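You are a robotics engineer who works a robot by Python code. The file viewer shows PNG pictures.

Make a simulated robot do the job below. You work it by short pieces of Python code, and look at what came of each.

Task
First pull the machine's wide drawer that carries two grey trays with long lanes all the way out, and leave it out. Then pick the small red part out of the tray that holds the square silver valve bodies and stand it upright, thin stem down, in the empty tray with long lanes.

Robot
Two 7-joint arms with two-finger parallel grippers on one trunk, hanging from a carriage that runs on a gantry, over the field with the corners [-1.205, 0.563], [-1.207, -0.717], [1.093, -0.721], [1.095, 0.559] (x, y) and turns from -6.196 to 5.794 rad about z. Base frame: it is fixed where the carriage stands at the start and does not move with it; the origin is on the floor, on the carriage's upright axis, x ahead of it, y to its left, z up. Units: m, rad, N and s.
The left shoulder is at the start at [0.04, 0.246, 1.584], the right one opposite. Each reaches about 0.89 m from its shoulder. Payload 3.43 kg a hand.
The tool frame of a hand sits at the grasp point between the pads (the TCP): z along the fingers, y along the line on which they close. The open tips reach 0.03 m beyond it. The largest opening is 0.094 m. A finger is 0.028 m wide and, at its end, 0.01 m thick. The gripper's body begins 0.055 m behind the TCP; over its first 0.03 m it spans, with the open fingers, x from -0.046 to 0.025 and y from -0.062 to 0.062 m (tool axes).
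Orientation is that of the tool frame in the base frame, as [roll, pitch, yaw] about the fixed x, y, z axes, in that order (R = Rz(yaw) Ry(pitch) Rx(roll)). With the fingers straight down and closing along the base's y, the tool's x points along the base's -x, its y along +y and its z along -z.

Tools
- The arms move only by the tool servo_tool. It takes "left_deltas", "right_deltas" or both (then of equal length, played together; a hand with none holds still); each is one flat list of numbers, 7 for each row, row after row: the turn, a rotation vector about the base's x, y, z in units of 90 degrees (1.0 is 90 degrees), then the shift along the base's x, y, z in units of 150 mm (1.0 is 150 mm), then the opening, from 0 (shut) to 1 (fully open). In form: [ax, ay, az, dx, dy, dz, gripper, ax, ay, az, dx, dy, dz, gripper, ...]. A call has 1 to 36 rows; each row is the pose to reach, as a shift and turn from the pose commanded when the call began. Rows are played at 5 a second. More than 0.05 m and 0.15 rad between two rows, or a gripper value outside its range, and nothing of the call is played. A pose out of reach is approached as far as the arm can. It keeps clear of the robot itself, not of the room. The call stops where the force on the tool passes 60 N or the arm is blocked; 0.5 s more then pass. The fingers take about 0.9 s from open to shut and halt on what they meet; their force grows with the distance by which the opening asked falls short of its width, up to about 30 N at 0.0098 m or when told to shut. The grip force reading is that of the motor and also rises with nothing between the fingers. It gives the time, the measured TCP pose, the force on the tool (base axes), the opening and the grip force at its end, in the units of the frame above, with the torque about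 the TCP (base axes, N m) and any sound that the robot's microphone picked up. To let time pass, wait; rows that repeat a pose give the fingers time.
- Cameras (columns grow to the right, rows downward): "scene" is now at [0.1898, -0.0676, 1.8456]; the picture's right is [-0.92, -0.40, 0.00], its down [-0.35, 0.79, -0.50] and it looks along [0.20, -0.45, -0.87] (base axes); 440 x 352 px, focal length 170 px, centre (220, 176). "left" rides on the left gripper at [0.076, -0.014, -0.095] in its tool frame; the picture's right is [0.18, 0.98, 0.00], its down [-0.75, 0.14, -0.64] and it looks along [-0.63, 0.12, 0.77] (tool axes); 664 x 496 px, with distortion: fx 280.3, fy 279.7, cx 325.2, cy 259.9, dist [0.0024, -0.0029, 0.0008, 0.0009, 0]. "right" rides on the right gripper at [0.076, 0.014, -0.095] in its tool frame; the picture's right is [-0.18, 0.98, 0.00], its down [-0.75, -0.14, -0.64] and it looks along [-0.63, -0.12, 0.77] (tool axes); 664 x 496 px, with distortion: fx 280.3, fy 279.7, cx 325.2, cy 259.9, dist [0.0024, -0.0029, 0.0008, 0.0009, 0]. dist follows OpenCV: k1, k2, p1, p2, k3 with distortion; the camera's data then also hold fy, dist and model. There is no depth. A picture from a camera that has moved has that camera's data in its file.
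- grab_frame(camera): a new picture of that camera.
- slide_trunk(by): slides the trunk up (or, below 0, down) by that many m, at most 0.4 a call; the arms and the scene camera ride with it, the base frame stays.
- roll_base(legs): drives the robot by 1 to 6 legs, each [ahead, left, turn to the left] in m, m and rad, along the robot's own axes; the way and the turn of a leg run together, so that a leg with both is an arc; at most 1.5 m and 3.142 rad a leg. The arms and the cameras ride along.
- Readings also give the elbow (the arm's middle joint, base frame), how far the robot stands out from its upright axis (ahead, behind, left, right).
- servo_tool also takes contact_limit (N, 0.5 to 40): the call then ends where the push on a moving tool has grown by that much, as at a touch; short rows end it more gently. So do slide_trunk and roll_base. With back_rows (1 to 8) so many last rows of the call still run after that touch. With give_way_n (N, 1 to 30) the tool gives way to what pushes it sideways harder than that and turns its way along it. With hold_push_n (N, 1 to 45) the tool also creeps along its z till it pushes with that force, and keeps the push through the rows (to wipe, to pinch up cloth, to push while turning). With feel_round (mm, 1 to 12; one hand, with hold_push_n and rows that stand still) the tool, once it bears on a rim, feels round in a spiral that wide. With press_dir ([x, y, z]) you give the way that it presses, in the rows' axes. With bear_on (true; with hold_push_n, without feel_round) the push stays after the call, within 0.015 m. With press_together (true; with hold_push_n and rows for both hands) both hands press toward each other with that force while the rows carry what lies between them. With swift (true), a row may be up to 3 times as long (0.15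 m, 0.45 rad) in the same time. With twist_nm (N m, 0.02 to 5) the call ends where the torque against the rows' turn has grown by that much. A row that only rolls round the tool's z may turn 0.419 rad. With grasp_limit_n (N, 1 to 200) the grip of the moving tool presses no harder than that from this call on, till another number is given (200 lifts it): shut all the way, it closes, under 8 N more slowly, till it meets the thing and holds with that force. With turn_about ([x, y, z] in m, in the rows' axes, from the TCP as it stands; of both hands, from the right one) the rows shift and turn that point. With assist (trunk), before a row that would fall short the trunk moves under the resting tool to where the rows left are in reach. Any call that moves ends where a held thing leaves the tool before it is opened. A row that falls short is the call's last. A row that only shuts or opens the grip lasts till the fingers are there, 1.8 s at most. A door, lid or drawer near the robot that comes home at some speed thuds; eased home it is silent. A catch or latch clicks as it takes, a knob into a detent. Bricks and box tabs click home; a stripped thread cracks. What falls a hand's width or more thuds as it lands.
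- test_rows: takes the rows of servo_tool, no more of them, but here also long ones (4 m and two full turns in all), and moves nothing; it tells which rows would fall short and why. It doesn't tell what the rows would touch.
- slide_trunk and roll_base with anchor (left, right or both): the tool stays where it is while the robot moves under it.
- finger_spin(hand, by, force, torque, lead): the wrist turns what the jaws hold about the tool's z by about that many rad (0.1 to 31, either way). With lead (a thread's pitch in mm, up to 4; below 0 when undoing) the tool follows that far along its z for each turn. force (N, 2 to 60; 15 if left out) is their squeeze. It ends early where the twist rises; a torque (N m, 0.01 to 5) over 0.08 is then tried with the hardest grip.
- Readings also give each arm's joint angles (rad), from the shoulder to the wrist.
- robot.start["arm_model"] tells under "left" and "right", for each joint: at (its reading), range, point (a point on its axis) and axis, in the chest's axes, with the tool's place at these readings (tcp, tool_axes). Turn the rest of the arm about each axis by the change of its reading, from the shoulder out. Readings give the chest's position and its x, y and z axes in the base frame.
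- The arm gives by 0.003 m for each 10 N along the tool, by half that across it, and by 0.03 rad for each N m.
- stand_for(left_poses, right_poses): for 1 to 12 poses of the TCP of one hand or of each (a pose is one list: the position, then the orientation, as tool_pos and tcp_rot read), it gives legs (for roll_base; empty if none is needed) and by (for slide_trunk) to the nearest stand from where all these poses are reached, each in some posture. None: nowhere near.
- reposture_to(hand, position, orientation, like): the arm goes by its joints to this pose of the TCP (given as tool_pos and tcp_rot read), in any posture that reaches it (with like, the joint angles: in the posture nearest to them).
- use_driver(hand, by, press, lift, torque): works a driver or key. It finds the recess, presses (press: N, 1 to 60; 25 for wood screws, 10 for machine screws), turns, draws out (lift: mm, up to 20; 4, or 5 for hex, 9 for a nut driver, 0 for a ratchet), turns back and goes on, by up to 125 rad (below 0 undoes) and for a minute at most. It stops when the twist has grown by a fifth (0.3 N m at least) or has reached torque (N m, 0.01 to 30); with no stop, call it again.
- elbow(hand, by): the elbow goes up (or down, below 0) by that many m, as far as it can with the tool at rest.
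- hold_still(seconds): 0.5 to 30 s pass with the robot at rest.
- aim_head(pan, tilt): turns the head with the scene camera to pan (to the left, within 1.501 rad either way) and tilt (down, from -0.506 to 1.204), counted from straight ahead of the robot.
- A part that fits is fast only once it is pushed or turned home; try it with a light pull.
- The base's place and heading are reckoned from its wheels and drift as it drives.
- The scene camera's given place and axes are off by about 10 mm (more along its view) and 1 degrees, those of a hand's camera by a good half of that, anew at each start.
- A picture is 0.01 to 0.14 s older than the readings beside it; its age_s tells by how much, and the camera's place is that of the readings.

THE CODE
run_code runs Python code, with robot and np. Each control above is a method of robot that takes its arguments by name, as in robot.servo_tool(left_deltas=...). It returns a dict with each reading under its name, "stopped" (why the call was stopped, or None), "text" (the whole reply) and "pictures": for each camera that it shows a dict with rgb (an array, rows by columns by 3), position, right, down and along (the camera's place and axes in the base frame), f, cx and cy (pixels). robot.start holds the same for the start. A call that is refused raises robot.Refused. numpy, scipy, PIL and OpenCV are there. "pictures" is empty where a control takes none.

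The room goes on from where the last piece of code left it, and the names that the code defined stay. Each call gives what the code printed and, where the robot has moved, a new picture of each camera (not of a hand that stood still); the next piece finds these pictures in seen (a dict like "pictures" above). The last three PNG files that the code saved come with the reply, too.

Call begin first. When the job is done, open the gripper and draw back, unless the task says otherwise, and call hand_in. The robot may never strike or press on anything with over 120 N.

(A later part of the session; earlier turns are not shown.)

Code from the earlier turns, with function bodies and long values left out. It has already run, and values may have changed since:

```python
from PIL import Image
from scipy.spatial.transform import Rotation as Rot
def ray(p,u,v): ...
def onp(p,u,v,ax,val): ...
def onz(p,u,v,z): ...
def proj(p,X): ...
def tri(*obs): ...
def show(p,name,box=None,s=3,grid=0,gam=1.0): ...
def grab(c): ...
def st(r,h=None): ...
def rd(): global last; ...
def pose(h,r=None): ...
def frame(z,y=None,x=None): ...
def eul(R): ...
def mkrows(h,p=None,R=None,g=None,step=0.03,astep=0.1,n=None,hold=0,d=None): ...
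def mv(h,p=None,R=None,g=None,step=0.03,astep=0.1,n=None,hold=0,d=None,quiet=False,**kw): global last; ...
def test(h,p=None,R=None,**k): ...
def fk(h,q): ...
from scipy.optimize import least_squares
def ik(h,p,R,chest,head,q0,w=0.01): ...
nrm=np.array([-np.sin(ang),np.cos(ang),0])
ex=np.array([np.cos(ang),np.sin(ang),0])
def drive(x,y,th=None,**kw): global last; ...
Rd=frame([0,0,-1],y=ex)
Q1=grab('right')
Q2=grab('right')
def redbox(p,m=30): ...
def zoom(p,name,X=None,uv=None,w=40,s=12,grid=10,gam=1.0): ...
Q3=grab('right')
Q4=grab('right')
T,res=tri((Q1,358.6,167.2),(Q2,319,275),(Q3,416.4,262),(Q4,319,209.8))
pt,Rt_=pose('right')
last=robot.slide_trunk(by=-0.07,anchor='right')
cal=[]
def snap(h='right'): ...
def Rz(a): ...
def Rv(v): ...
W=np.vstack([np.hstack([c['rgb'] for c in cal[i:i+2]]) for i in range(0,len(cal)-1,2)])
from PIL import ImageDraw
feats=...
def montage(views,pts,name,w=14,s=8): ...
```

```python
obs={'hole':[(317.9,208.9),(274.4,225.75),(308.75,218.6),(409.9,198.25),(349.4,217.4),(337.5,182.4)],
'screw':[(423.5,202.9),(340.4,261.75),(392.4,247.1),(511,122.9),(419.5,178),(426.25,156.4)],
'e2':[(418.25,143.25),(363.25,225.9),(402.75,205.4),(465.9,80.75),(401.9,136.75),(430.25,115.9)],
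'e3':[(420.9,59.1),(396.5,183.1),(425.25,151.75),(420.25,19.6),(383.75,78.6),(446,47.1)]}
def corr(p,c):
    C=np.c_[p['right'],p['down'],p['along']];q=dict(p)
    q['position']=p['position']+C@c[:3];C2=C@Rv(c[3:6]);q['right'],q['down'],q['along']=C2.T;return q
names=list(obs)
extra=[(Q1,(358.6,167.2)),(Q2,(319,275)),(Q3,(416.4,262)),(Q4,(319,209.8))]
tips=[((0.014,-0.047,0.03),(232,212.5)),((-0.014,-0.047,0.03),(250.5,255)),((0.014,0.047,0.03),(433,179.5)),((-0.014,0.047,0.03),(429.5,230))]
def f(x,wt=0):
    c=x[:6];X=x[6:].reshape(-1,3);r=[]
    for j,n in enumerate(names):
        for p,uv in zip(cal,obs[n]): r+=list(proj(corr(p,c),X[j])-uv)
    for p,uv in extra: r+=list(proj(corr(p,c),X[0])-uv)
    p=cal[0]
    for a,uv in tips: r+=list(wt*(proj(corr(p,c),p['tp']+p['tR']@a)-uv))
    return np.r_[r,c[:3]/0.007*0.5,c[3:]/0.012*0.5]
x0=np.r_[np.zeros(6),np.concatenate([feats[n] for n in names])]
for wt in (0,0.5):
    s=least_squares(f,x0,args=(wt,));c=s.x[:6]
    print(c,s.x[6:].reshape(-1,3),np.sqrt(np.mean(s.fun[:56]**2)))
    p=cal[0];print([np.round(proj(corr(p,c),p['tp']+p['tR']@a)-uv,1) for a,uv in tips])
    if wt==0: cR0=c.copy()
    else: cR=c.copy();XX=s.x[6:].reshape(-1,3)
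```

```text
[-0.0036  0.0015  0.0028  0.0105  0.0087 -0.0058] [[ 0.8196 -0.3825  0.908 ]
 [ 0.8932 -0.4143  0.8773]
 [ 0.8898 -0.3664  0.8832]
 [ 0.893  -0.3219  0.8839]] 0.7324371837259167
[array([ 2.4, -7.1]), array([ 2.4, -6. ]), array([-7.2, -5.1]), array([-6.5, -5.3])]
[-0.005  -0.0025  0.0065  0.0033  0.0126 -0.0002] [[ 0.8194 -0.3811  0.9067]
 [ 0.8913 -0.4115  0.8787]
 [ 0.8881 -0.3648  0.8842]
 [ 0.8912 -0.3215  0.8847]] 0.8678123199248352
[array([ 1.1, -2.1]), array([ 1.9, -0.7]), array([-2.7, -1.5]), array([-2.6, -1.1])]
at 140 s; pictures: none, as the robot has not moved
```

```python
T=XX[0].copy()
C4=corr(Q4,cR);C5=corr(cal[5],cR)
for z in (0.900,0.897,0.894):
    print(z,[np.round((onz(C4,*uv,z)-T)[:2]*1000,1).tolist() for uv in ((315,190.5),(329.5,192.5),(333,206),(305.5,200))],[np.round((onz(C5,*uv,z)-T)[:2]*1000,1).tolist() for uv in ((333.7,165),(346,165),(324,171))])
def model(T,a0,hz=(0.009,0.017),H=0.031,rh=0.0093):
    L=[];th=np.linspace(0,2*np.pi,25)
    for r_,dz in ((0.0057,0),(0.005,H)): L.append([T+[r_*np.cos(t),r_*np.sin(t),-dz] for t in th])
    for dz in hz: L.append([T+[rh*np.cos(a0+k*np.pi/3),rh*np.sin(a0+k*np.pi/3),-dz] for k in range(7)])
    return L
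def over(views,L,X,name,w=24,s=9):
    n=len(views);cols=min(n,3);M=Image.new('RGB',(cols*2*w*s,-(-n//cols)*2*w*s))
    for i,p in enumerate(views):
        u,v=np.round(proj(p,X)).astype(int)
        im=Image.fromarray((255*(p['rgb']/255.)**0.75).astype(np.uint8)).crop((u-w,v-w,u+w,v+w)).resize((2*w*s,2*w*s),Image.BICUBIC);d=ImageDraw.Draw(im)
        for l in L: d.line([tuple((proj(p,x)-[u-w,v-w]+.5)*s) for x in l],fill=(0,255,255))
        M.paste(im,((i%cols)*2*w*s,(i//cols)*2*w*s))
    M.save(name)
over([corr(c_,cR) for c_ in cal],model(T,-0.1),T-[0,0,0.014],'a.png')
```

```text
0.9 [[0.1, 11.7], [8.6, 8.1], [8.5, -1.9], [-7.6, 6.9]] [[0.4, 10.0], [8.7, 7.1], [-7.5, 6.3]]
0.897 [[-0.3, 10.3], [8.3, 6.6], [8.2, -3.5], [-8.2, 5.5]] [[0.0, 6.5], [8.5, 3.5], [-8.1, 2.7]]
0.894 [[-0.8, 8.9], [8.0, 5.1], [7.9, -5.1], [-8.8, 4.0]] [[-0.4, 3.0], [8.3, -0.1], [-8.6, -0.9]]
at 140 s; pictures: a.png
```

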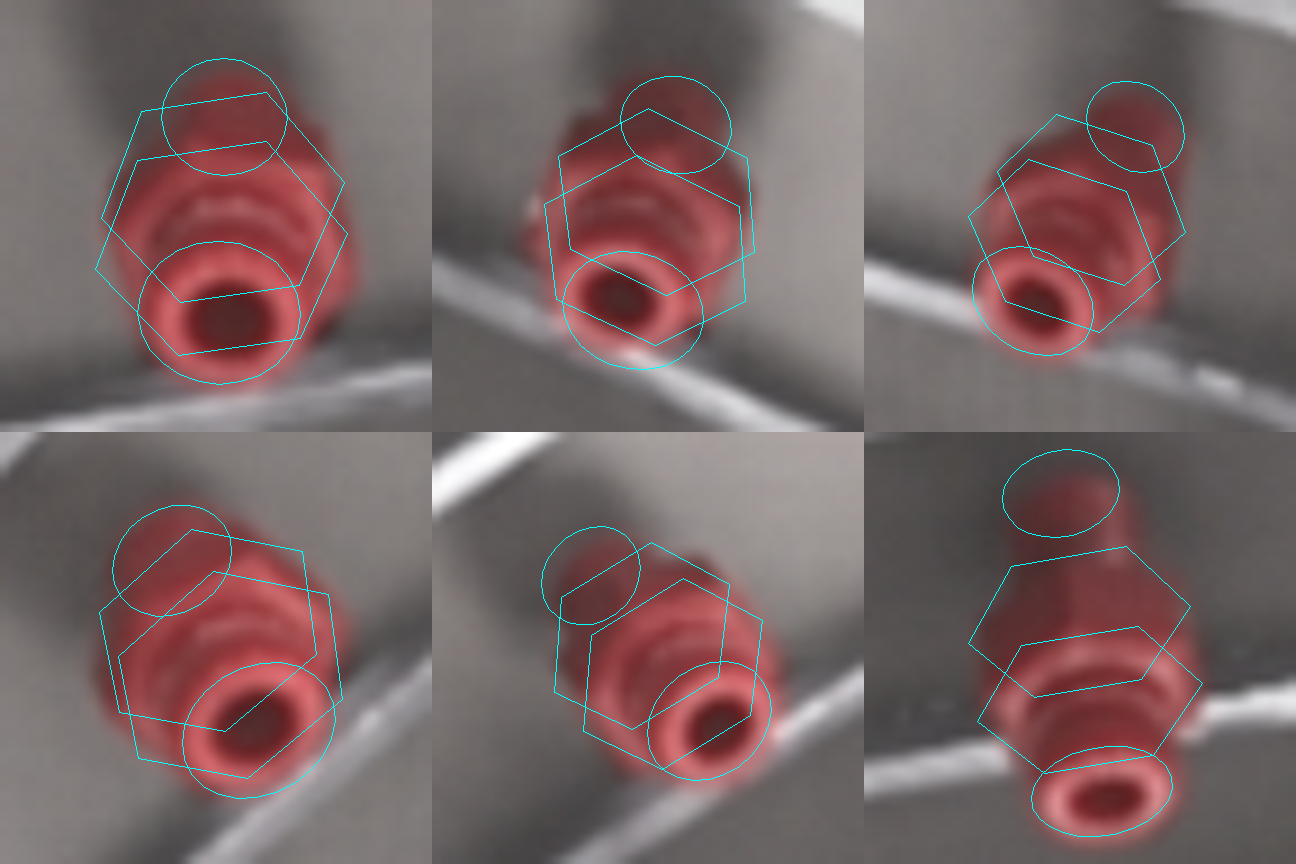

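```python
over([corr(c_,cR) for c_ in cal],model(T,np.pi/2+0.03,hz=(0.008,0.015),H=0.029,rh=0.0095),T-[0,0,0.014],'a.png')
# rim, rail
C2=corr(Q2,cR);C1=corr(Q1,cR);C3=corr(Q3,cR);CC=[corr(c_,cR) for c_ in cal]
print('rim hole',tri((CC[0],481,189),(CC[3],566,71),(CC[4],467,152)))
show(cal[5],'b.png',s=2,grid=25,gam=0.8)
```

```text
rim hole (array([ 0.9108, -0.3823,  0.9247]), [array([ 0.8, -0.1]), array([-0. ,  2.8]), array([-0.3, -1.5])])
at 140 s; pictures: a.png, b.png
```

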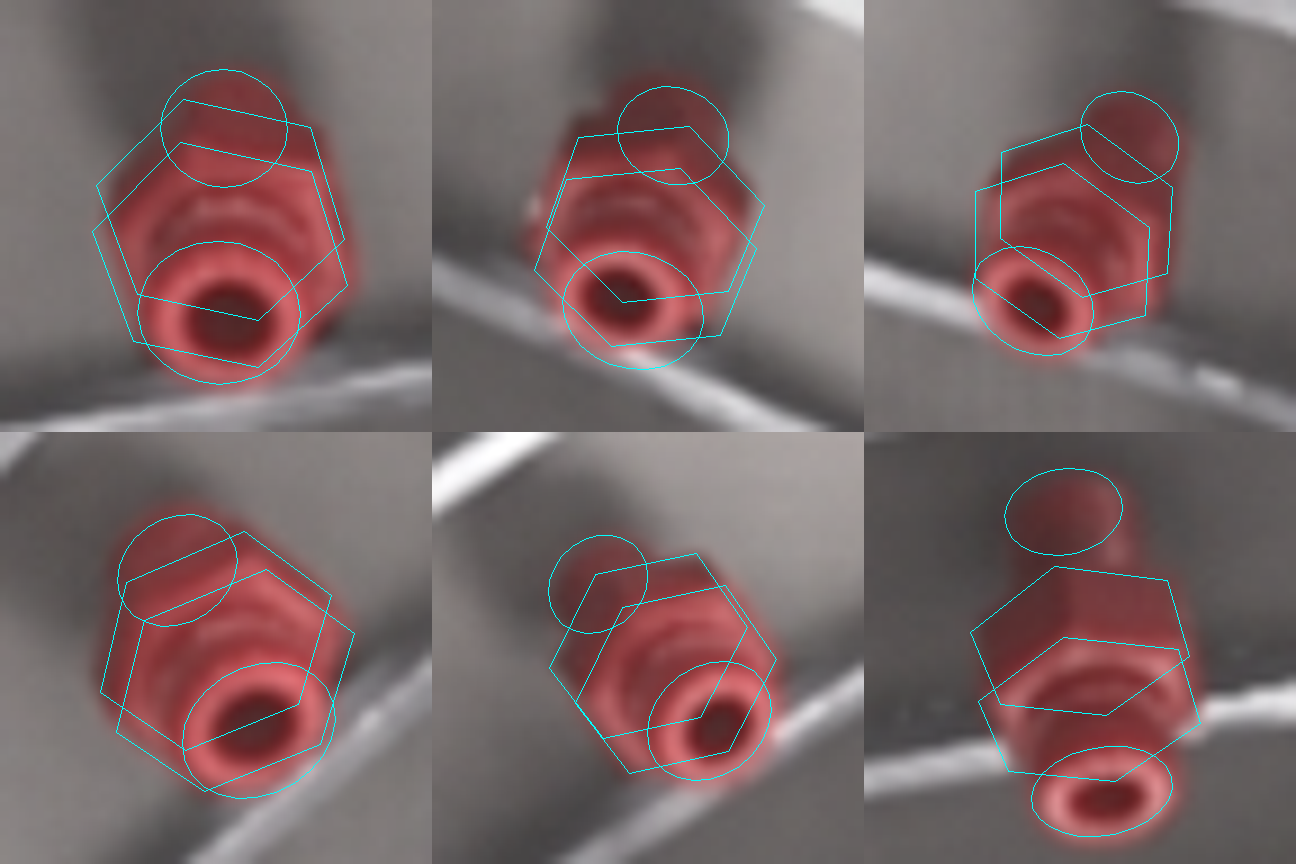

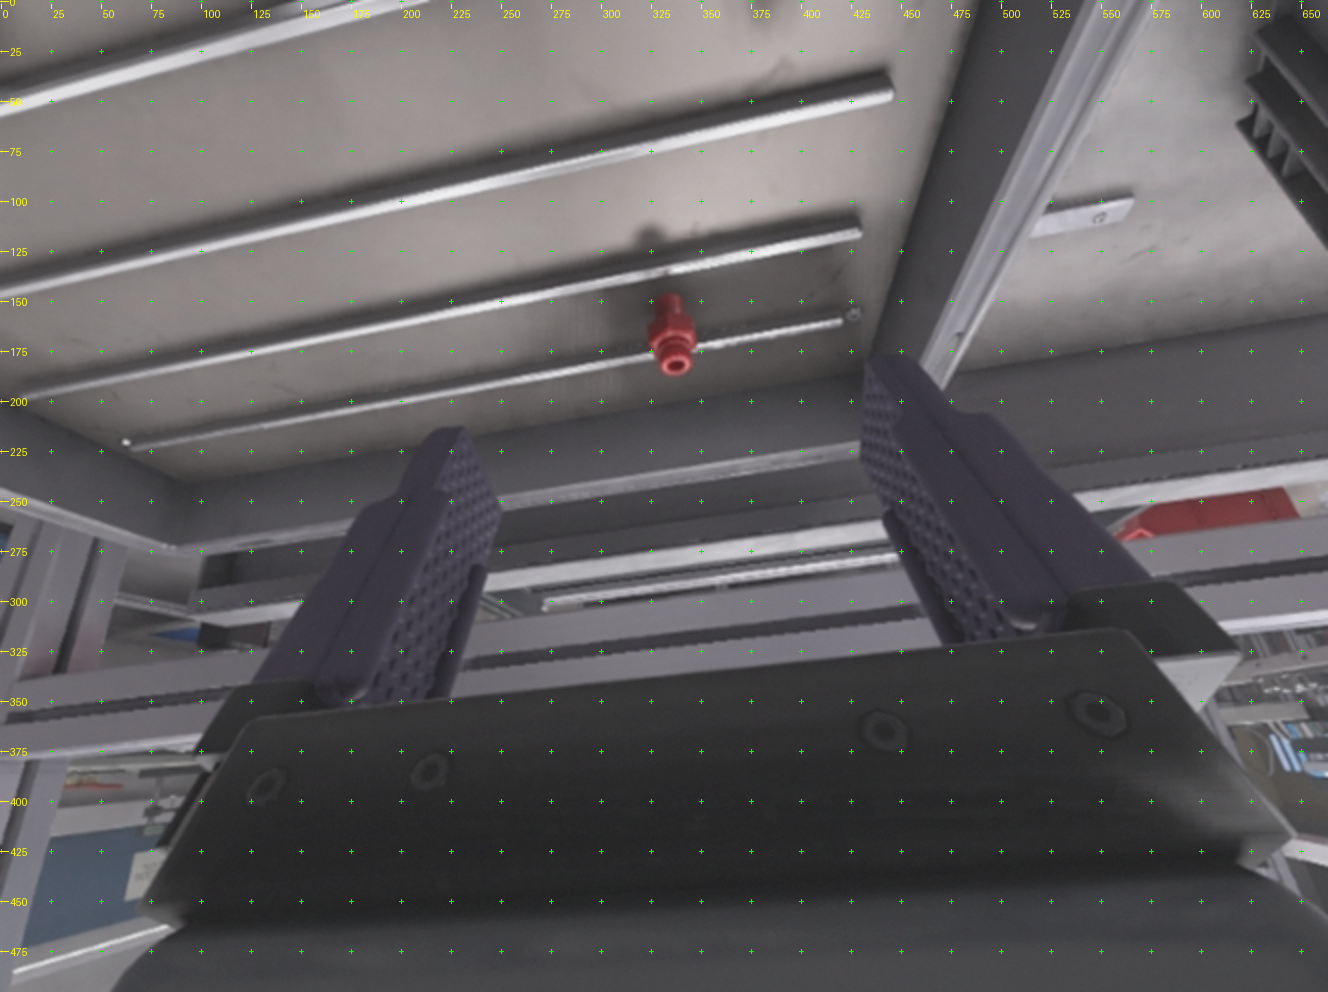

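```python
Rp=frame([0,0,-1],y=[1,0.02,0])
test('right',[T[0],T[1],0.915],Rp)
r=mv('right',[T[0],T[1]+0.02,0.985],Rp,step=0.015,astep=0.08,g=0.42)
r=mv('right',[T[0],T[1],0.955],Rp,step=0.008,hold=3)
V1=snap();zoom(V1,'a.png',uv=(335,230),w=85,s=6)
c=corr(V1,cR);print(proj(c,T),V1['tp'],eul(V1['tR']))
```

```text
every row is in reach
t=142.0 stopped=None
right: pos [0.8184, -0.36, 0.9857] rot [-3.141, 0.003, 1.594] F [0.7, 0.1, 0.8] T [-0.02, 0.01, 0.02] w 0.0396 gf 0.1 q [0.37, 0.051, -0.045, 1.131, -0.719, -1.473, 0.649] elb [0.7882, -0.0191, 1.2327]
base [1.063, 0.1557, -1.641] chest [1.061, 0.1538, 1.5367] trunk [-0.691, 0.09] out [0.584, 0.112, 0.476, 0.314]
right joints allow a turn about the tool's z of: [4.189, -5.585]
t=143.7 stopped=None
right: pos [0.8194, -0.3819, 0.9542] rot [-3.139, 0.004, 1.591] F [-1.2, -0.1, -0.1] T [-0.02, 0.02, 0.0] w 0.0396 gf 0.0 q [0.475, 0.082, -0.162, 0.904, -0.606, -1.316, 0.609] elb [0.7777, -0.0473, 1.2494]
base [1.063, 0.1557, -1.641] chest [1.061, 0.1536, 1.5367] trunk [-0.691, 0.09] out [0.605, 0.112, 0.476, 0.327]
right joints allow a turn about the tool's z of: [4.189, -5.585]
[331.6416 204.6986] [ 0.8194 -0.3817  0.9541] [-3.139, 0.0020000000000000018, 1.5909999999999997]
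at 144 s; pictures: scene, right, a.png
```

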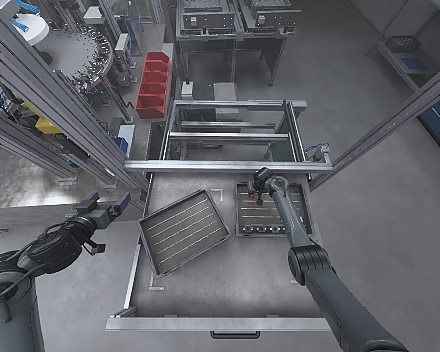

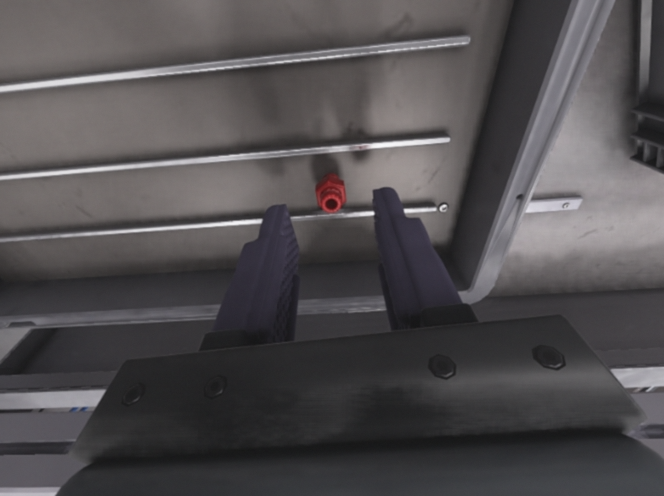

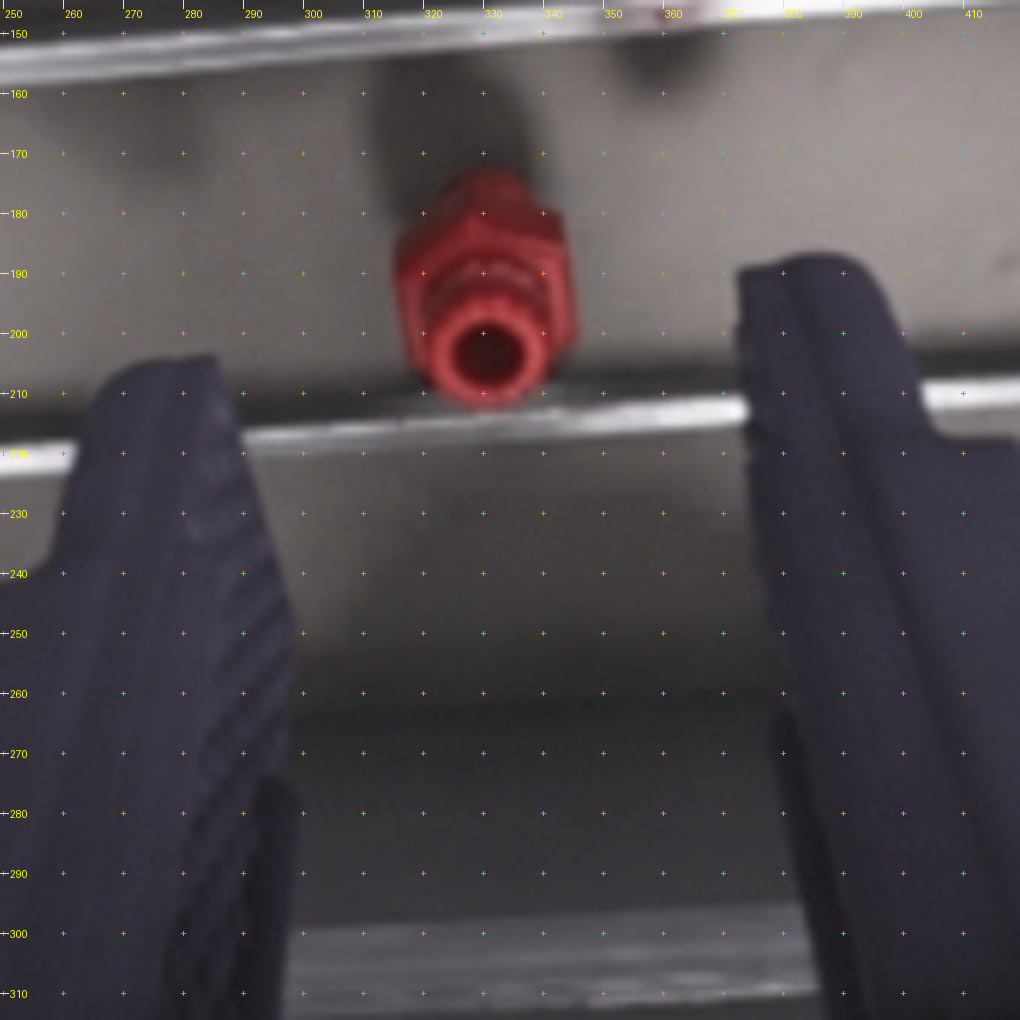

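```python
r=mv('right',[T[0],T[1],0.916],Rp,step=0.004,contact_limit=4)
V2=snap();zoom(V2,'a.png',uv=(335,230),w=85,s=6)
c=corr(V2,cR);print(proj(c,T),V2['tp'],eul(V2['tR']))
```

```text
t=146.6 stopped=None
right: pos [0.8193, -0.3819, 0.917] rot [-3.139, 0.002, 1.591] F [-0.3, -0.4, 0.2] T [0.02, 0.01, 0.0] w 0.0396 gf 0.1 q [0.527, 0.082, -0.243, 0.721, -0.506, -1.173, 0.555] elb [0.7807, -0.0657, 1.2615]
base [1.063, 0.1557, -1.641] chest [1.061, 0.1536, 1.5367] trunk [-0.691, 0.09] out [0.604, 0.112, 0.476, 0.329]
right joints allow a turn about the tool's z of: [5.585, -5.411]
[334.7787 246.8287] [ 0.8193 -0.3821  0.9173] [-3.139, 0.0020000000000000018, 1.5909999999999997]
at 147 s; pictures: scene, right, a.png
```

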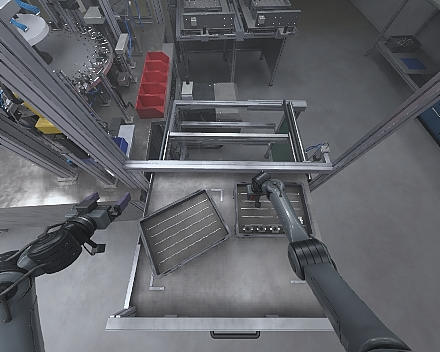

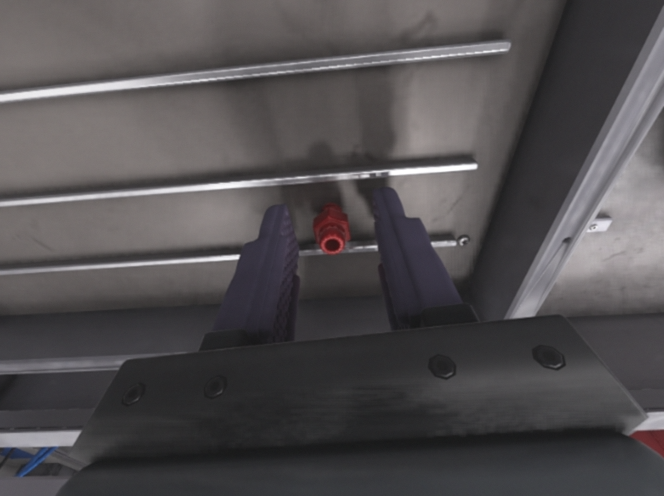

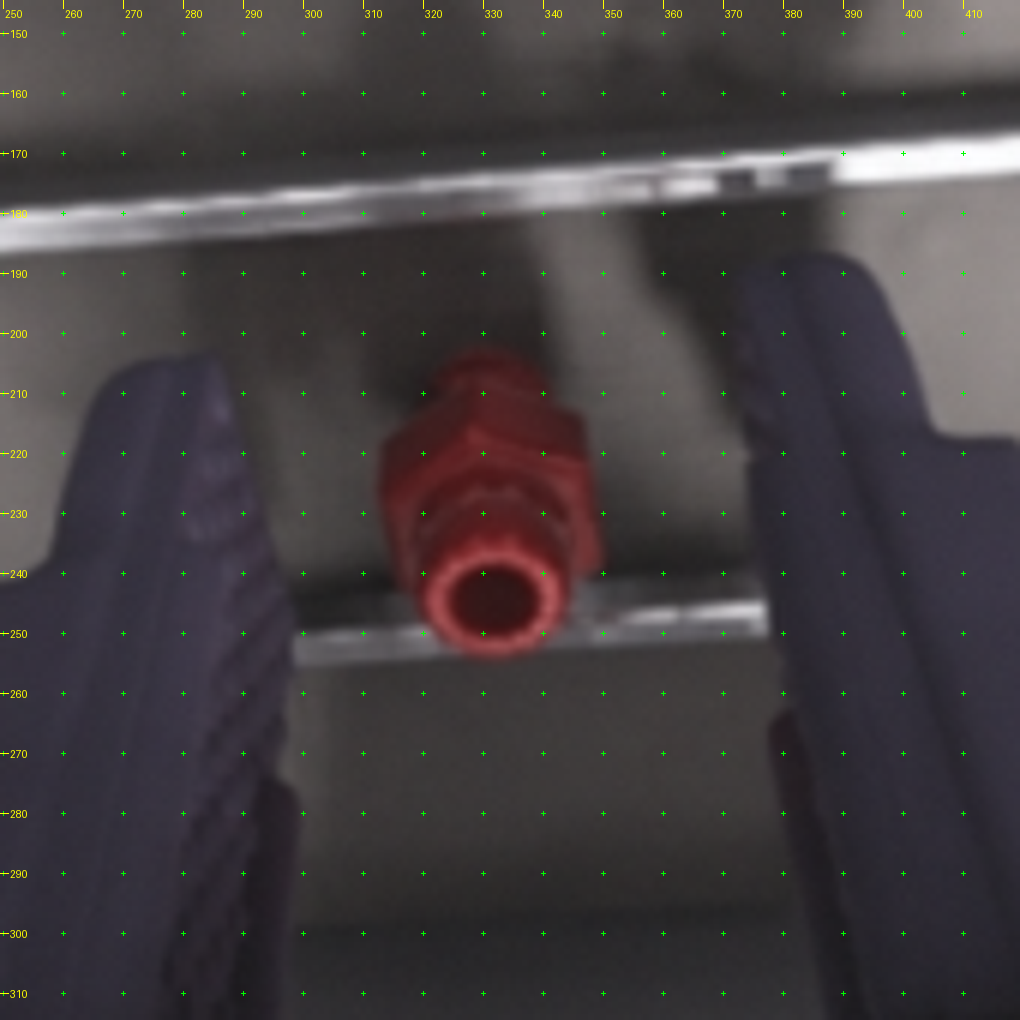

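```python
print(tri((corr(V1,cR),331,203.7),(corr(V2,cR),331.7,244.5)))
r=mv('right',d=[-0.0015,0.0007,-0.001],n=3,g=0.26,hold=4)
V3=snap();zoom(V3,'a.png',uv=(335,230),w=60,s=8)
```

```text
(array([ 0.8185, -0.3823,  0.9032]), [array([-0.9,  0. ]), array([ 1.1, -0. ])])
t=149.0 stopped=None
right: pos [0.8177, -0.38, 0.9152] rot [-3.139, 0.002, 1.591] F [-0.6, -1.1, 0.7] T [-0.01, 0.02, -0.02] w 0.0247 gf 0.1 q [0.525, 0.084, -0.243, 0.719, -0.504, -1.168, 0.552] elb [0.7793, -0.0646, 1.2615]
base [1.063, 0.1557, -1.641] chest [1.061, 0.1536, 1.5367] trunk [-0.691, 0.09] out [0.603, 0.112, 0.476, 0.329]
right joints allow a turn about the tool's z of: [5.585, -5.411]
at 150 s; pictures: scene, right, a.png
```

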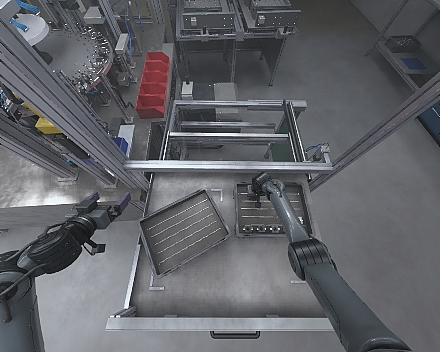

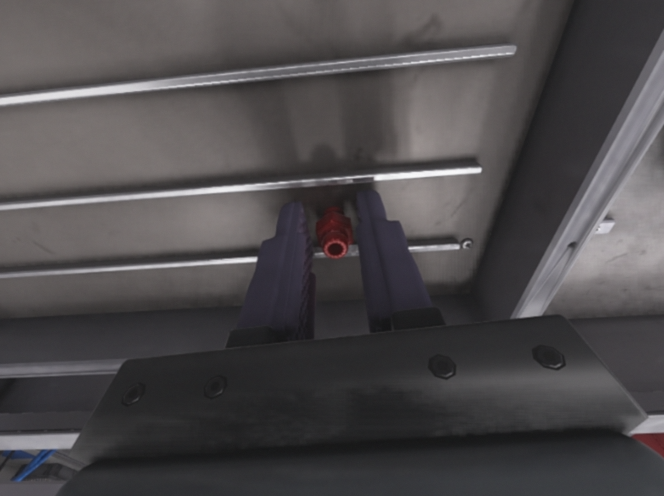

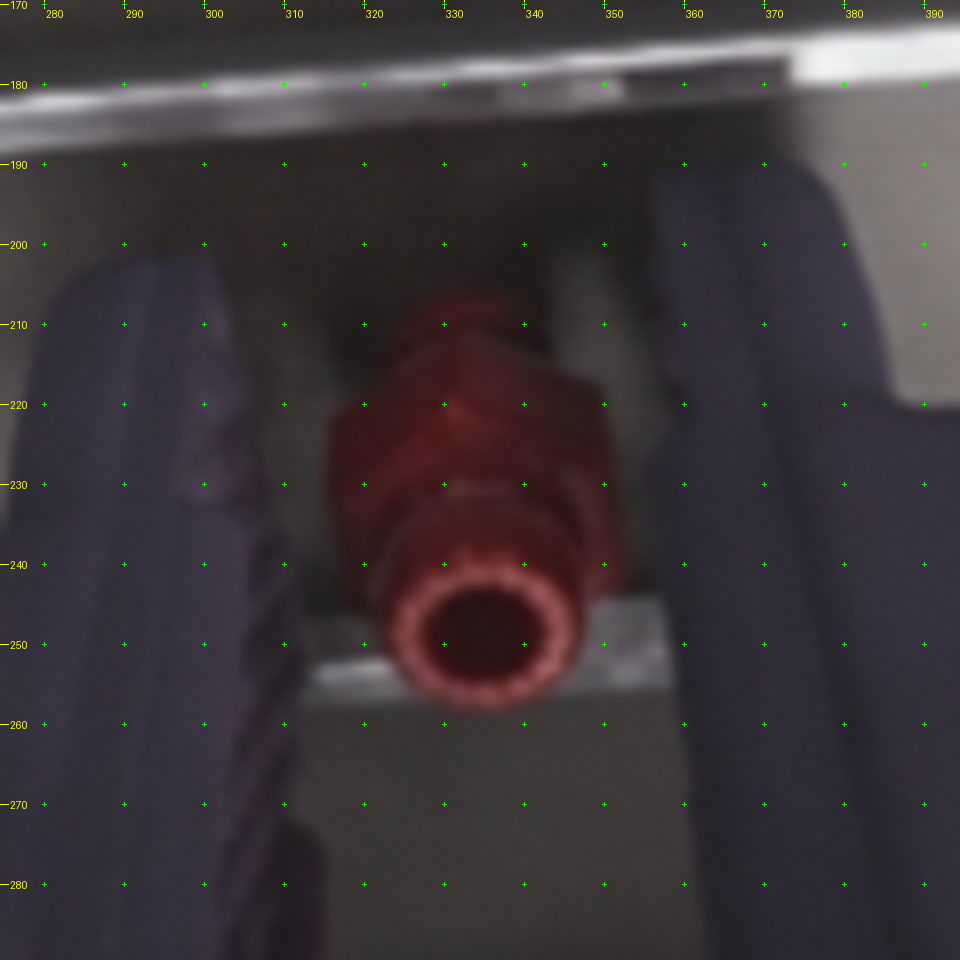

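```python
r=mv('right',d=[0,0,-0.0015],n=2,contact_limit=3)
r=mv('right',g=0.0,n=1,hold=8,grasp_limit_n=6)
V4=snap();zoom(V4,'a.png',uv=(335,230),w=60,s=8,gam=0.7)
r=mv('right',g=0.0,n=1,hold=3,grasp_limit_n=14)
V5=snap();zoom(V5,'b.png',uv=(335,230),w=60,s=8,gam=0.7)
Zpick=V5['tp'].copy();print(Zpick)
```

```text
t=150.2 stopped=None
right: pos [0.8189, -0.3805, 0.9139] rot [-3.139, 0.002, 1.591] F [-0.2, 0.0, -0.1] T [-0.03, 0.0, -0.01] w 0.0247 gf 0.1 q [0.527, 0.084, -0.244, 0.712, -0.501, -1.162, 0.55] elb [0.7761, -0.0647, 1.2593]
base [1.063, 0.1557, -1.641] chest [1.061, 0.1536, 1.5367] trunk [-0.691, 0.09] out [0.603, 0.112, 0.476, 0.329]
right joints allow a turn about the tool's z of: [5.585, -5.411]
t=152.9 stopped=None
right: pos [0.8187, -0.381, 0.914] rot [-3.14, -0.003, 1.592] F [-0.1, 0.3, 0.0] T [-0.01, -0.01, -0.03] w 0.0162 gf 5.5 q [0.538, 0.082, -0.243, 0.696, -0.501, -1.166, 0.546] elb [0.7809, -0.0675, 1.2623]
base [1.063, 0.1557, -1.641] chest [1.061, 0.1536, 1.5367] trunk [-0.691, 0.09] out [0.605, 0.112, 0.476, 0.328]
right joints allow a turn about the tool's z of: [5.585, -5.411]
t=154.3 stopped=None
right: pos [0.8173, -0.3813, 0.9137] rot [-3.14, -0.003, 1.592] F [0.8, -0.7, 0.6] T [0.0, 0.01, -0.01] w 0.0162 gf 14.6 q [0.538, 0.082, -0.243, 0.696, -0.501, -1.164, 0.546] elb [0.7809, -0.0675, 1.2623]
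base [1.063, 0.1557, -1.641] chest [1.061, 0.1536, 1.5367] trunk [-0.691, 0.09] out [0.605, 0.112, 0.476, 0.328]
right joints allow a turn about the tool's z of: [5.585, -5.411]
[ 0.8173 -0.3813  0.9137]
at 155 s; pictures: scene, right, a.png, b.png
```

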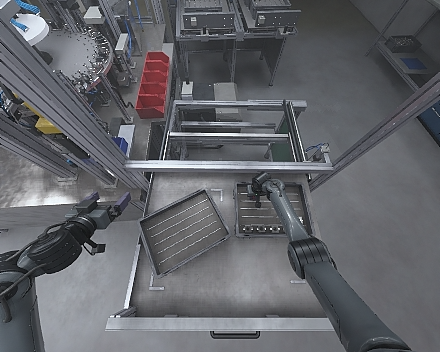

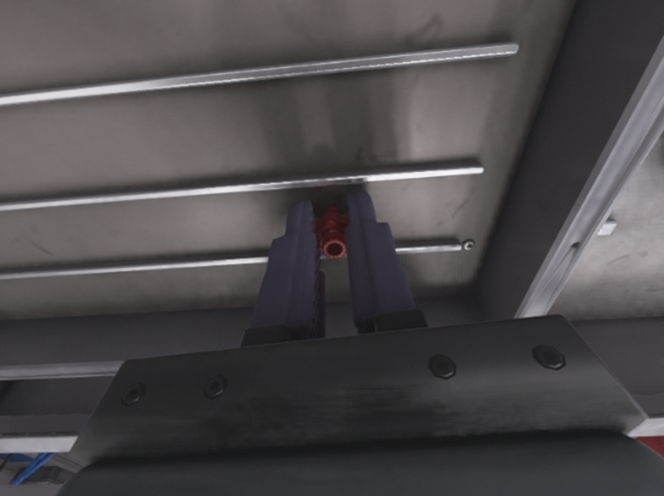

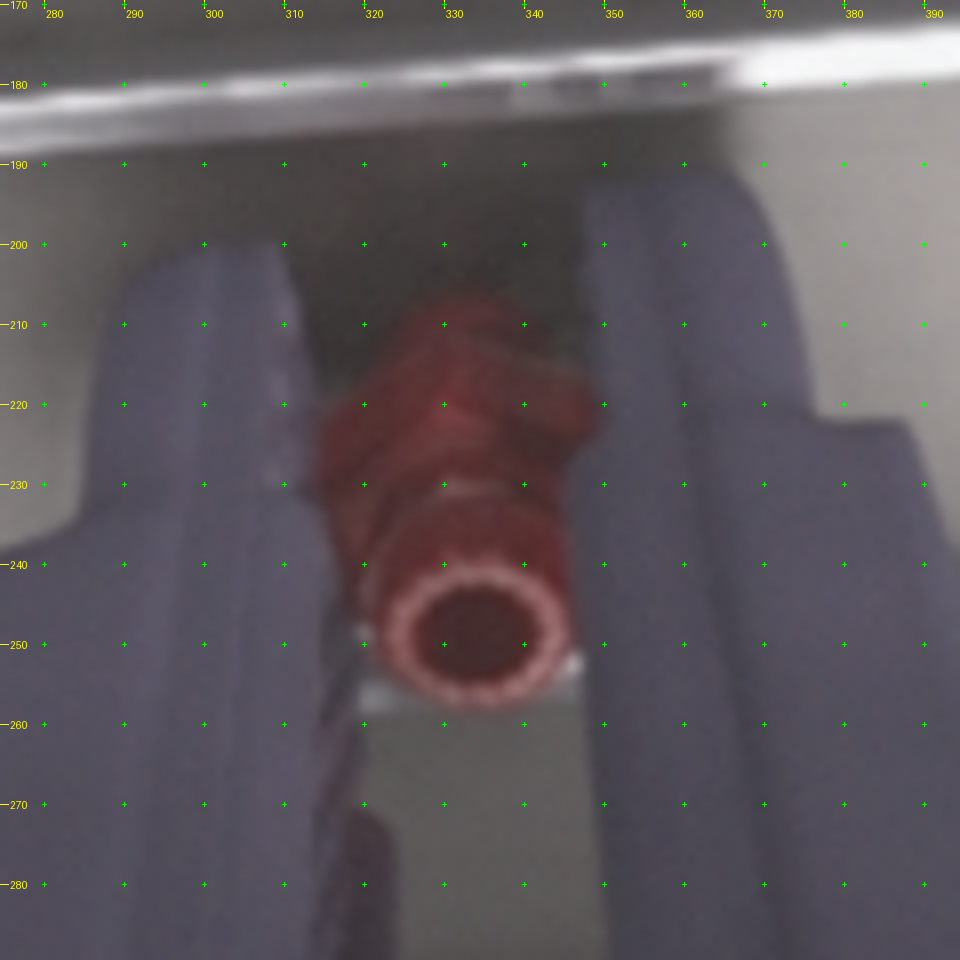

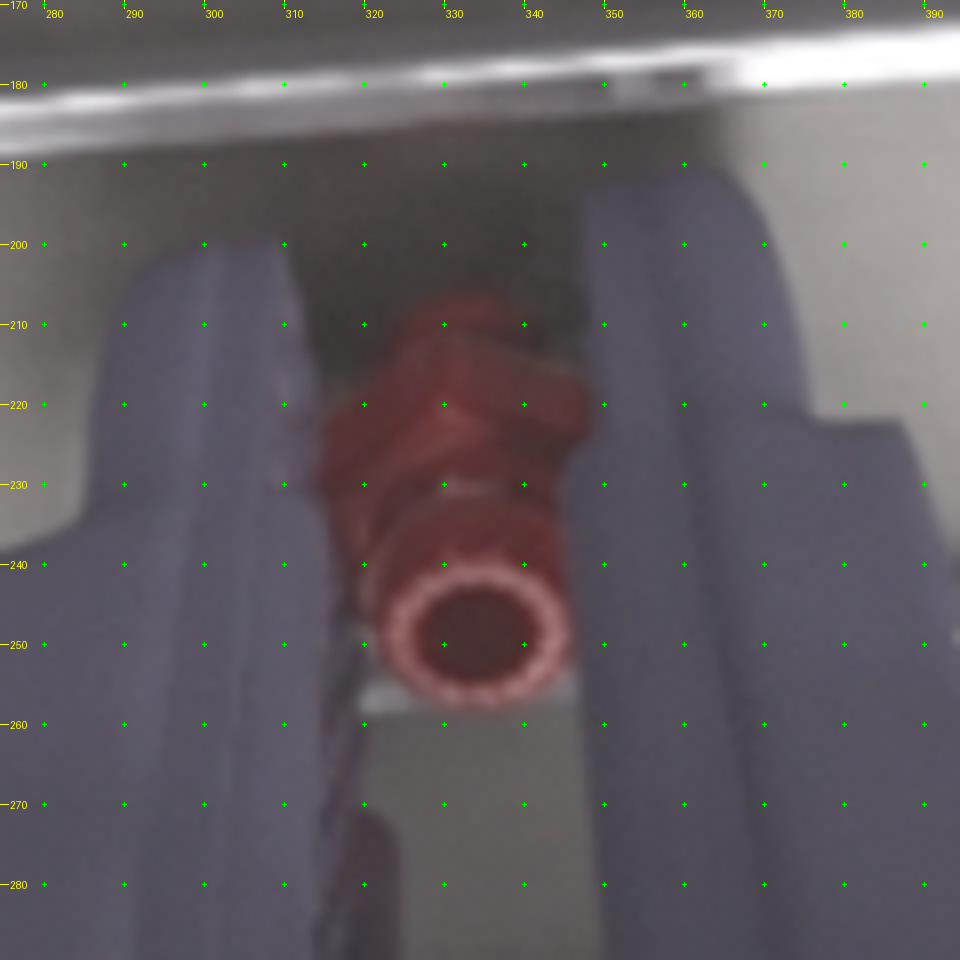

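```python
r=mv('right',d=[0,0,0.03],step=0.004)
r=mv('right',[0.8173,-0.375,1.01],Rp,step=0.01)
V6=snap();zoom(V6,'a.png',uv=(335,230),w=60,s=8,gam=0.7)
r=mv('right',[0.87,-0.30,1.02],Rp,step=0.012)
```

```text
t=156.7 stopped=None
right: pos [0.818, -0.3807, 0.9431] rot [-3.14, -0.004, 1.59] F [-0.5, 0.2, -0.4] T [-0.02, 0.0, 0.01] w 0.0162 gf 13.8 q [0.483, 0.084, -0.178, 0.86, -0.581, -1.285, 0.593] elb [0.7777, -0.0547, 1.2554]
base [1.063, 0.1557, -1.641] chest [1.061, 0.1537, 1.5367] trunk [-0.691, 0.09] out [0.604, 0.112, 0.476, 0.328]
right joints allow a turn about the tool's z of: [5.585, -5.411]
t=158.5 stopped=None
right: pos [0.8187, -0.3741, 1.0118] rot [3.14, -0.001, 1.591] F [-0.6, 0.0, -1.2] T [-0.02, 0.03, -0.02] w 0.0162 gf 13.9 q [0.417, 0.024, 0.009, 1.134, -0.784, -1.545, 0.677] elb [0.7934, -0.0348, 1.2409]
base [1.063, 0.1557, -1.641] chest [1.061, 0.1529, 1.5366] trunk [-0.691, 0.09] out [0.599, 0.111, 0.478, 0.314]
right joints allow a turn about the tool's z of: [4.363, -5.585]
t=161.1 stopped=None
right: pos [0.8672, -0.2998, 1.0196] rot [3.141, -0.001, 1.588] F [0.2, 0.3, 0.2] T [0.01, -0.02, 0.02] w 0.0162 gf 14.1 q [0.173, -0.082, 0.012, 1.475, -0.829, -1.684, 0.738] elb [0.8364, 0.0409, 1.2068]
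base [1.063, 0.1557, -1.641] chest [1.0608, 0.1529, 1.5366] trunk [-0.691, 0.09] out [0.521, 0.111, 0.477, 0.308]
right joints allow a turn about the tool's z of: [4.014, -4.189]
at 161 s; pictures: scene, right, a.png
```

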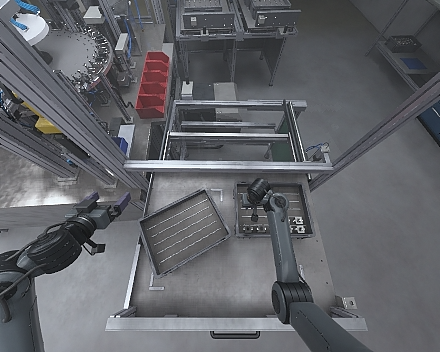

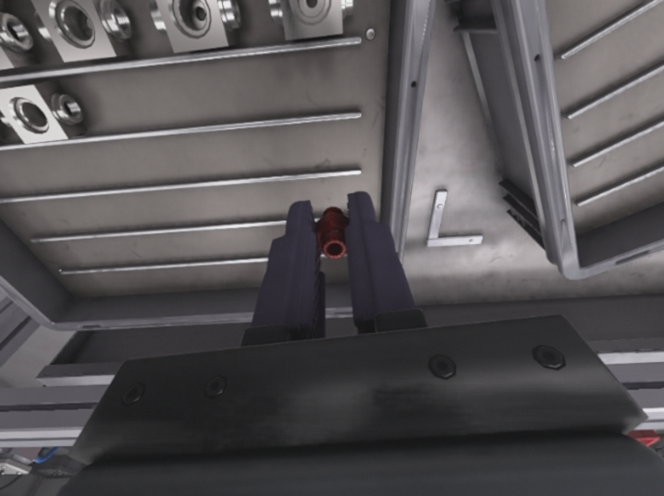

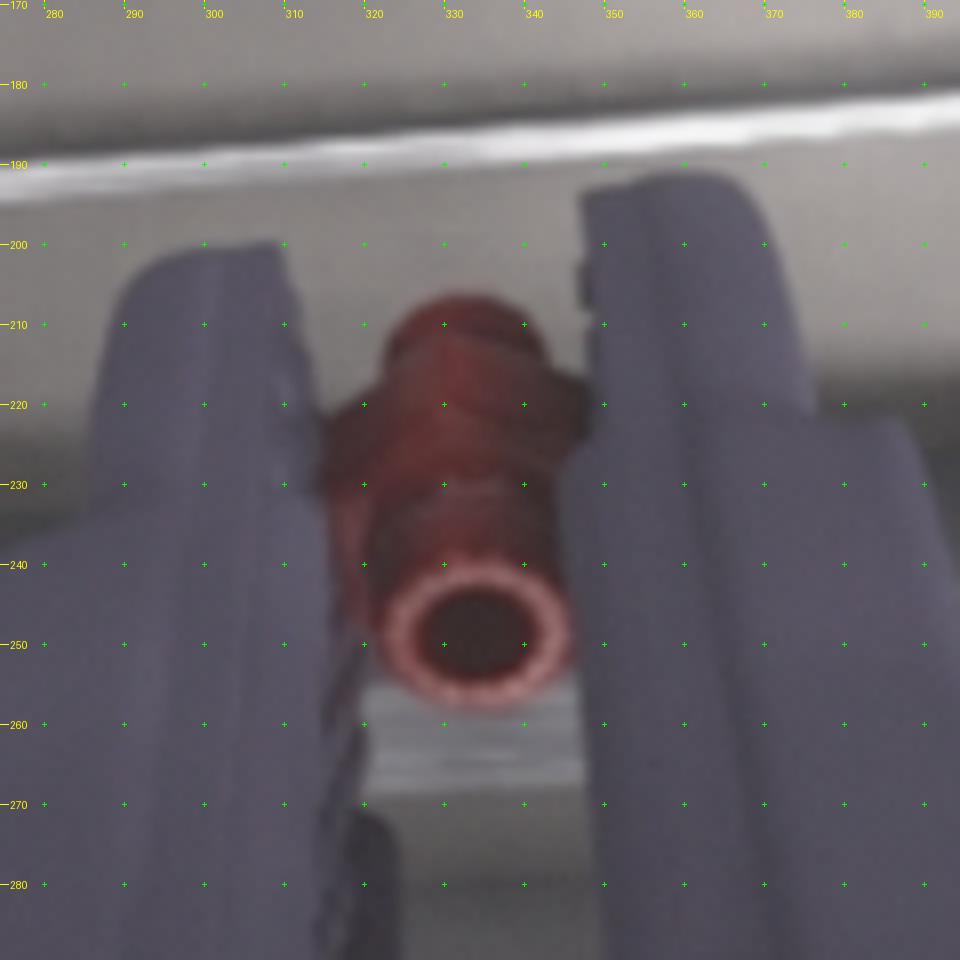

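```python
r=drive(1.075,0.21,-1.12)
last=robot.elbow(hand='right',by=0.012);st(last,'right')
W1=snap();show(W1,'a.png',s=2,grid=25)
```

```text
t=163.6 stopped=None
left: pos [1.5539, -0.0101, 1.2716] rot [3.14, 0.925, 2.011] F [0.0, 0.0, -0.6] T [-0.01, 0.0, -0.04] w 0.0941 gf 0.0 q [-0.321, 0.426, 0.51, 2.496, -1.199, -0.897, 1.335] elb [1.4203, 0.4058, 1.2433]
right: pos [1.1285, -0.2816, 1.0198] rot [-3.141, 0.007, 2.104] F [-0.2, -0.3, -0.1] T [0.01, -0.02, 0.0] w 0.0162 gf 14.3 q [0.168, -0.079, 0.009, 1.482, -0.829, -1.677, 0.742] elb [0.9275, -0.0018, 1.2078]
base [1.0747, 0.2068, -1.128] chest [1.0731, 0.2065, 1.537] trunk [-0.69, 0.091] out [0.519, 0.111, 0.477, 0.308]
t=164.4 stopped=None
right: pos [1.1286, -0.282, 1.0201] rot [-3.139, 0.007, 2.104] F [-0.4, -0.2, 0.0] T [0.02, -0.02, -0.01] w 0.0162 gf 14.4 q [0.229, -0.096, 0.082, 1.403, -1.183, -1.693, 1.033] elb [0.941, -0.0164, 1.2151]
base [1.0747, 0.2068, -1.128] chest [1.0732, 0.2064, 1.537] trunk [-0.69, 0.091] out [0.516, 0.111, 0.477, 0.309]
at 165 s; pictures: scene, right, left, a.png
```

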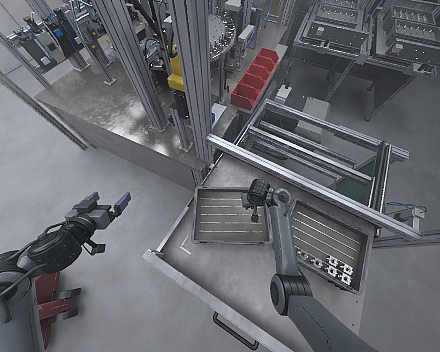

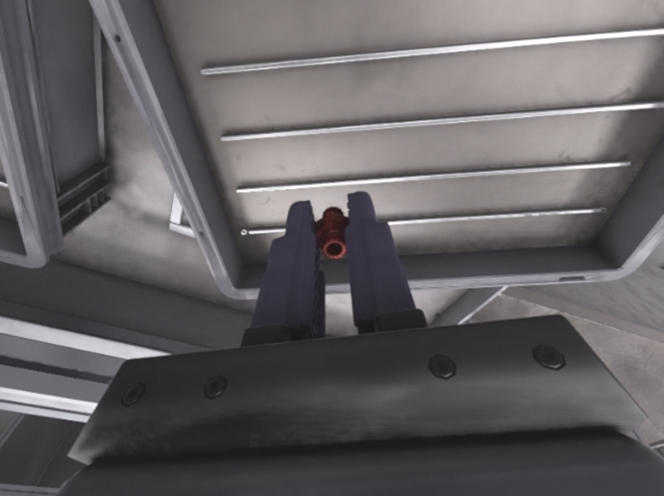

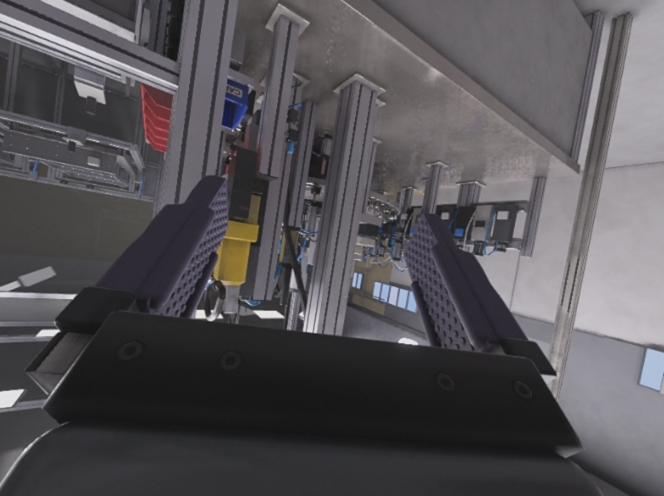

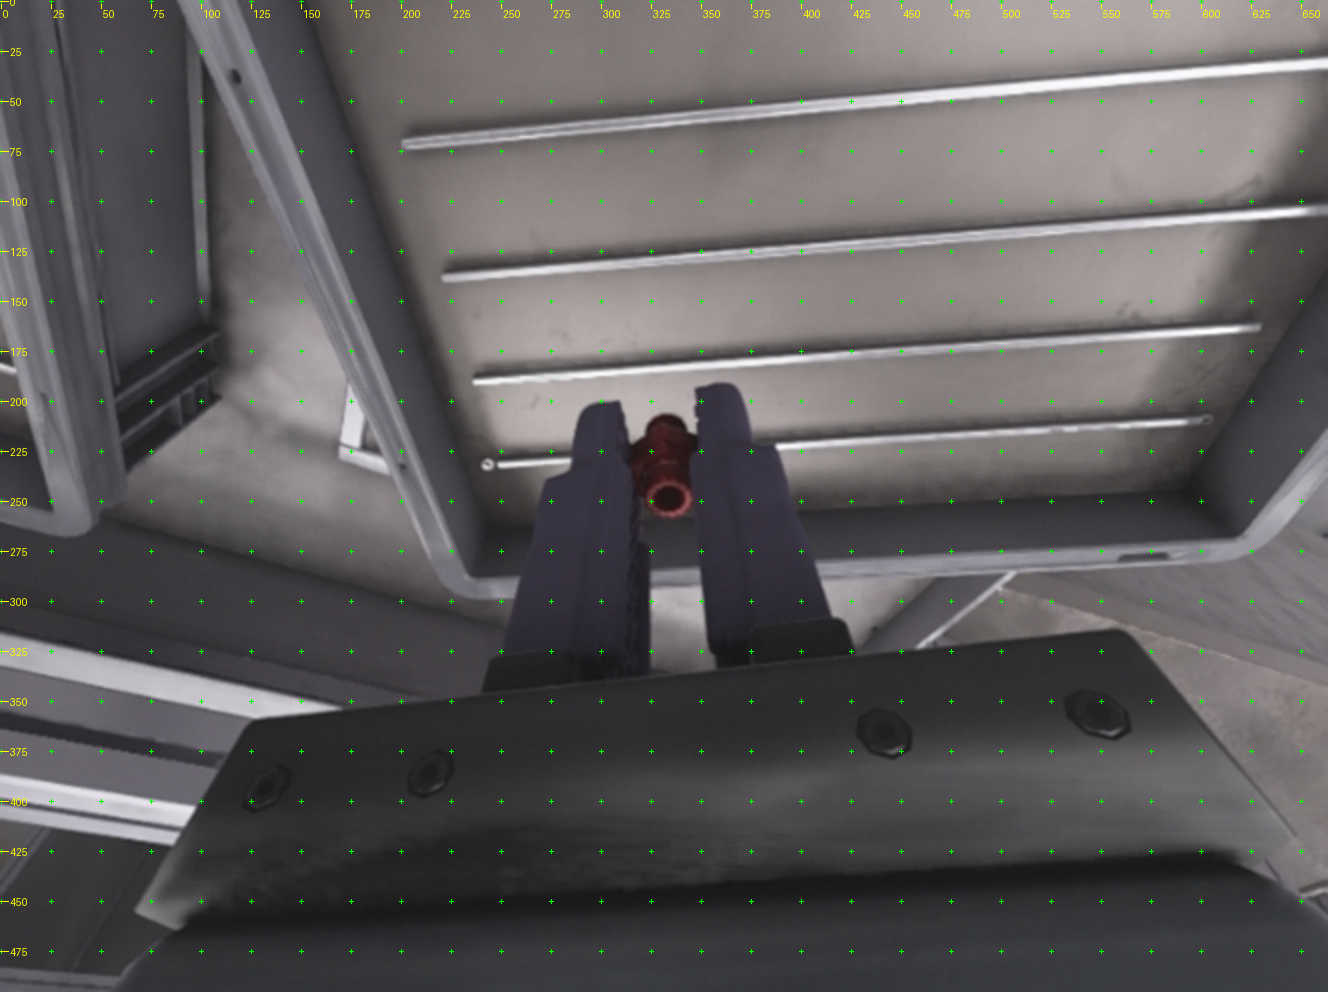

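```python
c=corr(W1,cR)
ribs=[((248,232),(599,209.5)),((236,190.5),(629,163)),((220.5,138.3),(650,104.5)),((200.5,71.5),(650,31.5))]
for a,b in ribs:
    A_=onz(c,*a,0.884);B_=onz(c,*b,0.884);d=B_-A_;print(A_,B_,np.arctan2(d[1],d[0]),np.linalg.norm(d))
ends=[onz(c,*a,0.884) for a,b in ribs]+[onz(c,*ribs[1][1],0.884),onz(c,*ribs[0][1],0.884)]
Rq=frame([0,0,-1],y=[np.cos(0.43),np.sin(0.43),0])
test('right',[1.17,-0.27,0.914],Rq)
r=mv('right',[1.185,-0.29,0.995],Rq,step=0.01,hold=2)
W2=snap()
montage([corr(W1,cR),corr(W2,cR)],ends,'a.png')
```

```text
[ 1.084  -0.3792  0.884 ] [ 1.3804 -0.244   0.884 ] 0.4278851404453944 0.32577867519671466
[ 1.0663 -0.3397  0.884 ] [ 1.3629 -0.2043  0.884 ] 0.4283038075358289 0.32602060153192125
[ 1.0484 -0.3003  0.884 ] [ 1.3342 -0.169   0.884 ] 0.43037133957569457 0.3145318426904474
[ 1.0305 -0.2614  0.884 ] [ 1.2913 -0.1411  0.884 ] 0.43216861612888313 0.287195837053906
every row is in reach
t=166.8 stopped=None
right: pos [1.1845, -0.2905, 0.9926] rot [3.139, -0.001, 2.0] F [0.5, 0.6, -0.7] T [0.01, -0.04, 0.01] w 0.0162 gf 14.5 q [0.367, -0.012, -0.197, 1.168, -0.979, -1.496, 1.183] elb [0.9402, -0.0646, 1.2336]
base [1.0747, 0.2068, -1.128] chest [1.0731, 0.2066, 1.5369] trunk [-0.69, 0.091] out [0.548, 0.111, 0.478, 0.304]
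right joints allow a turn about the tool's z of: [3.491, -5.934]
at 167 s; pictures: scene, right, a.png
```

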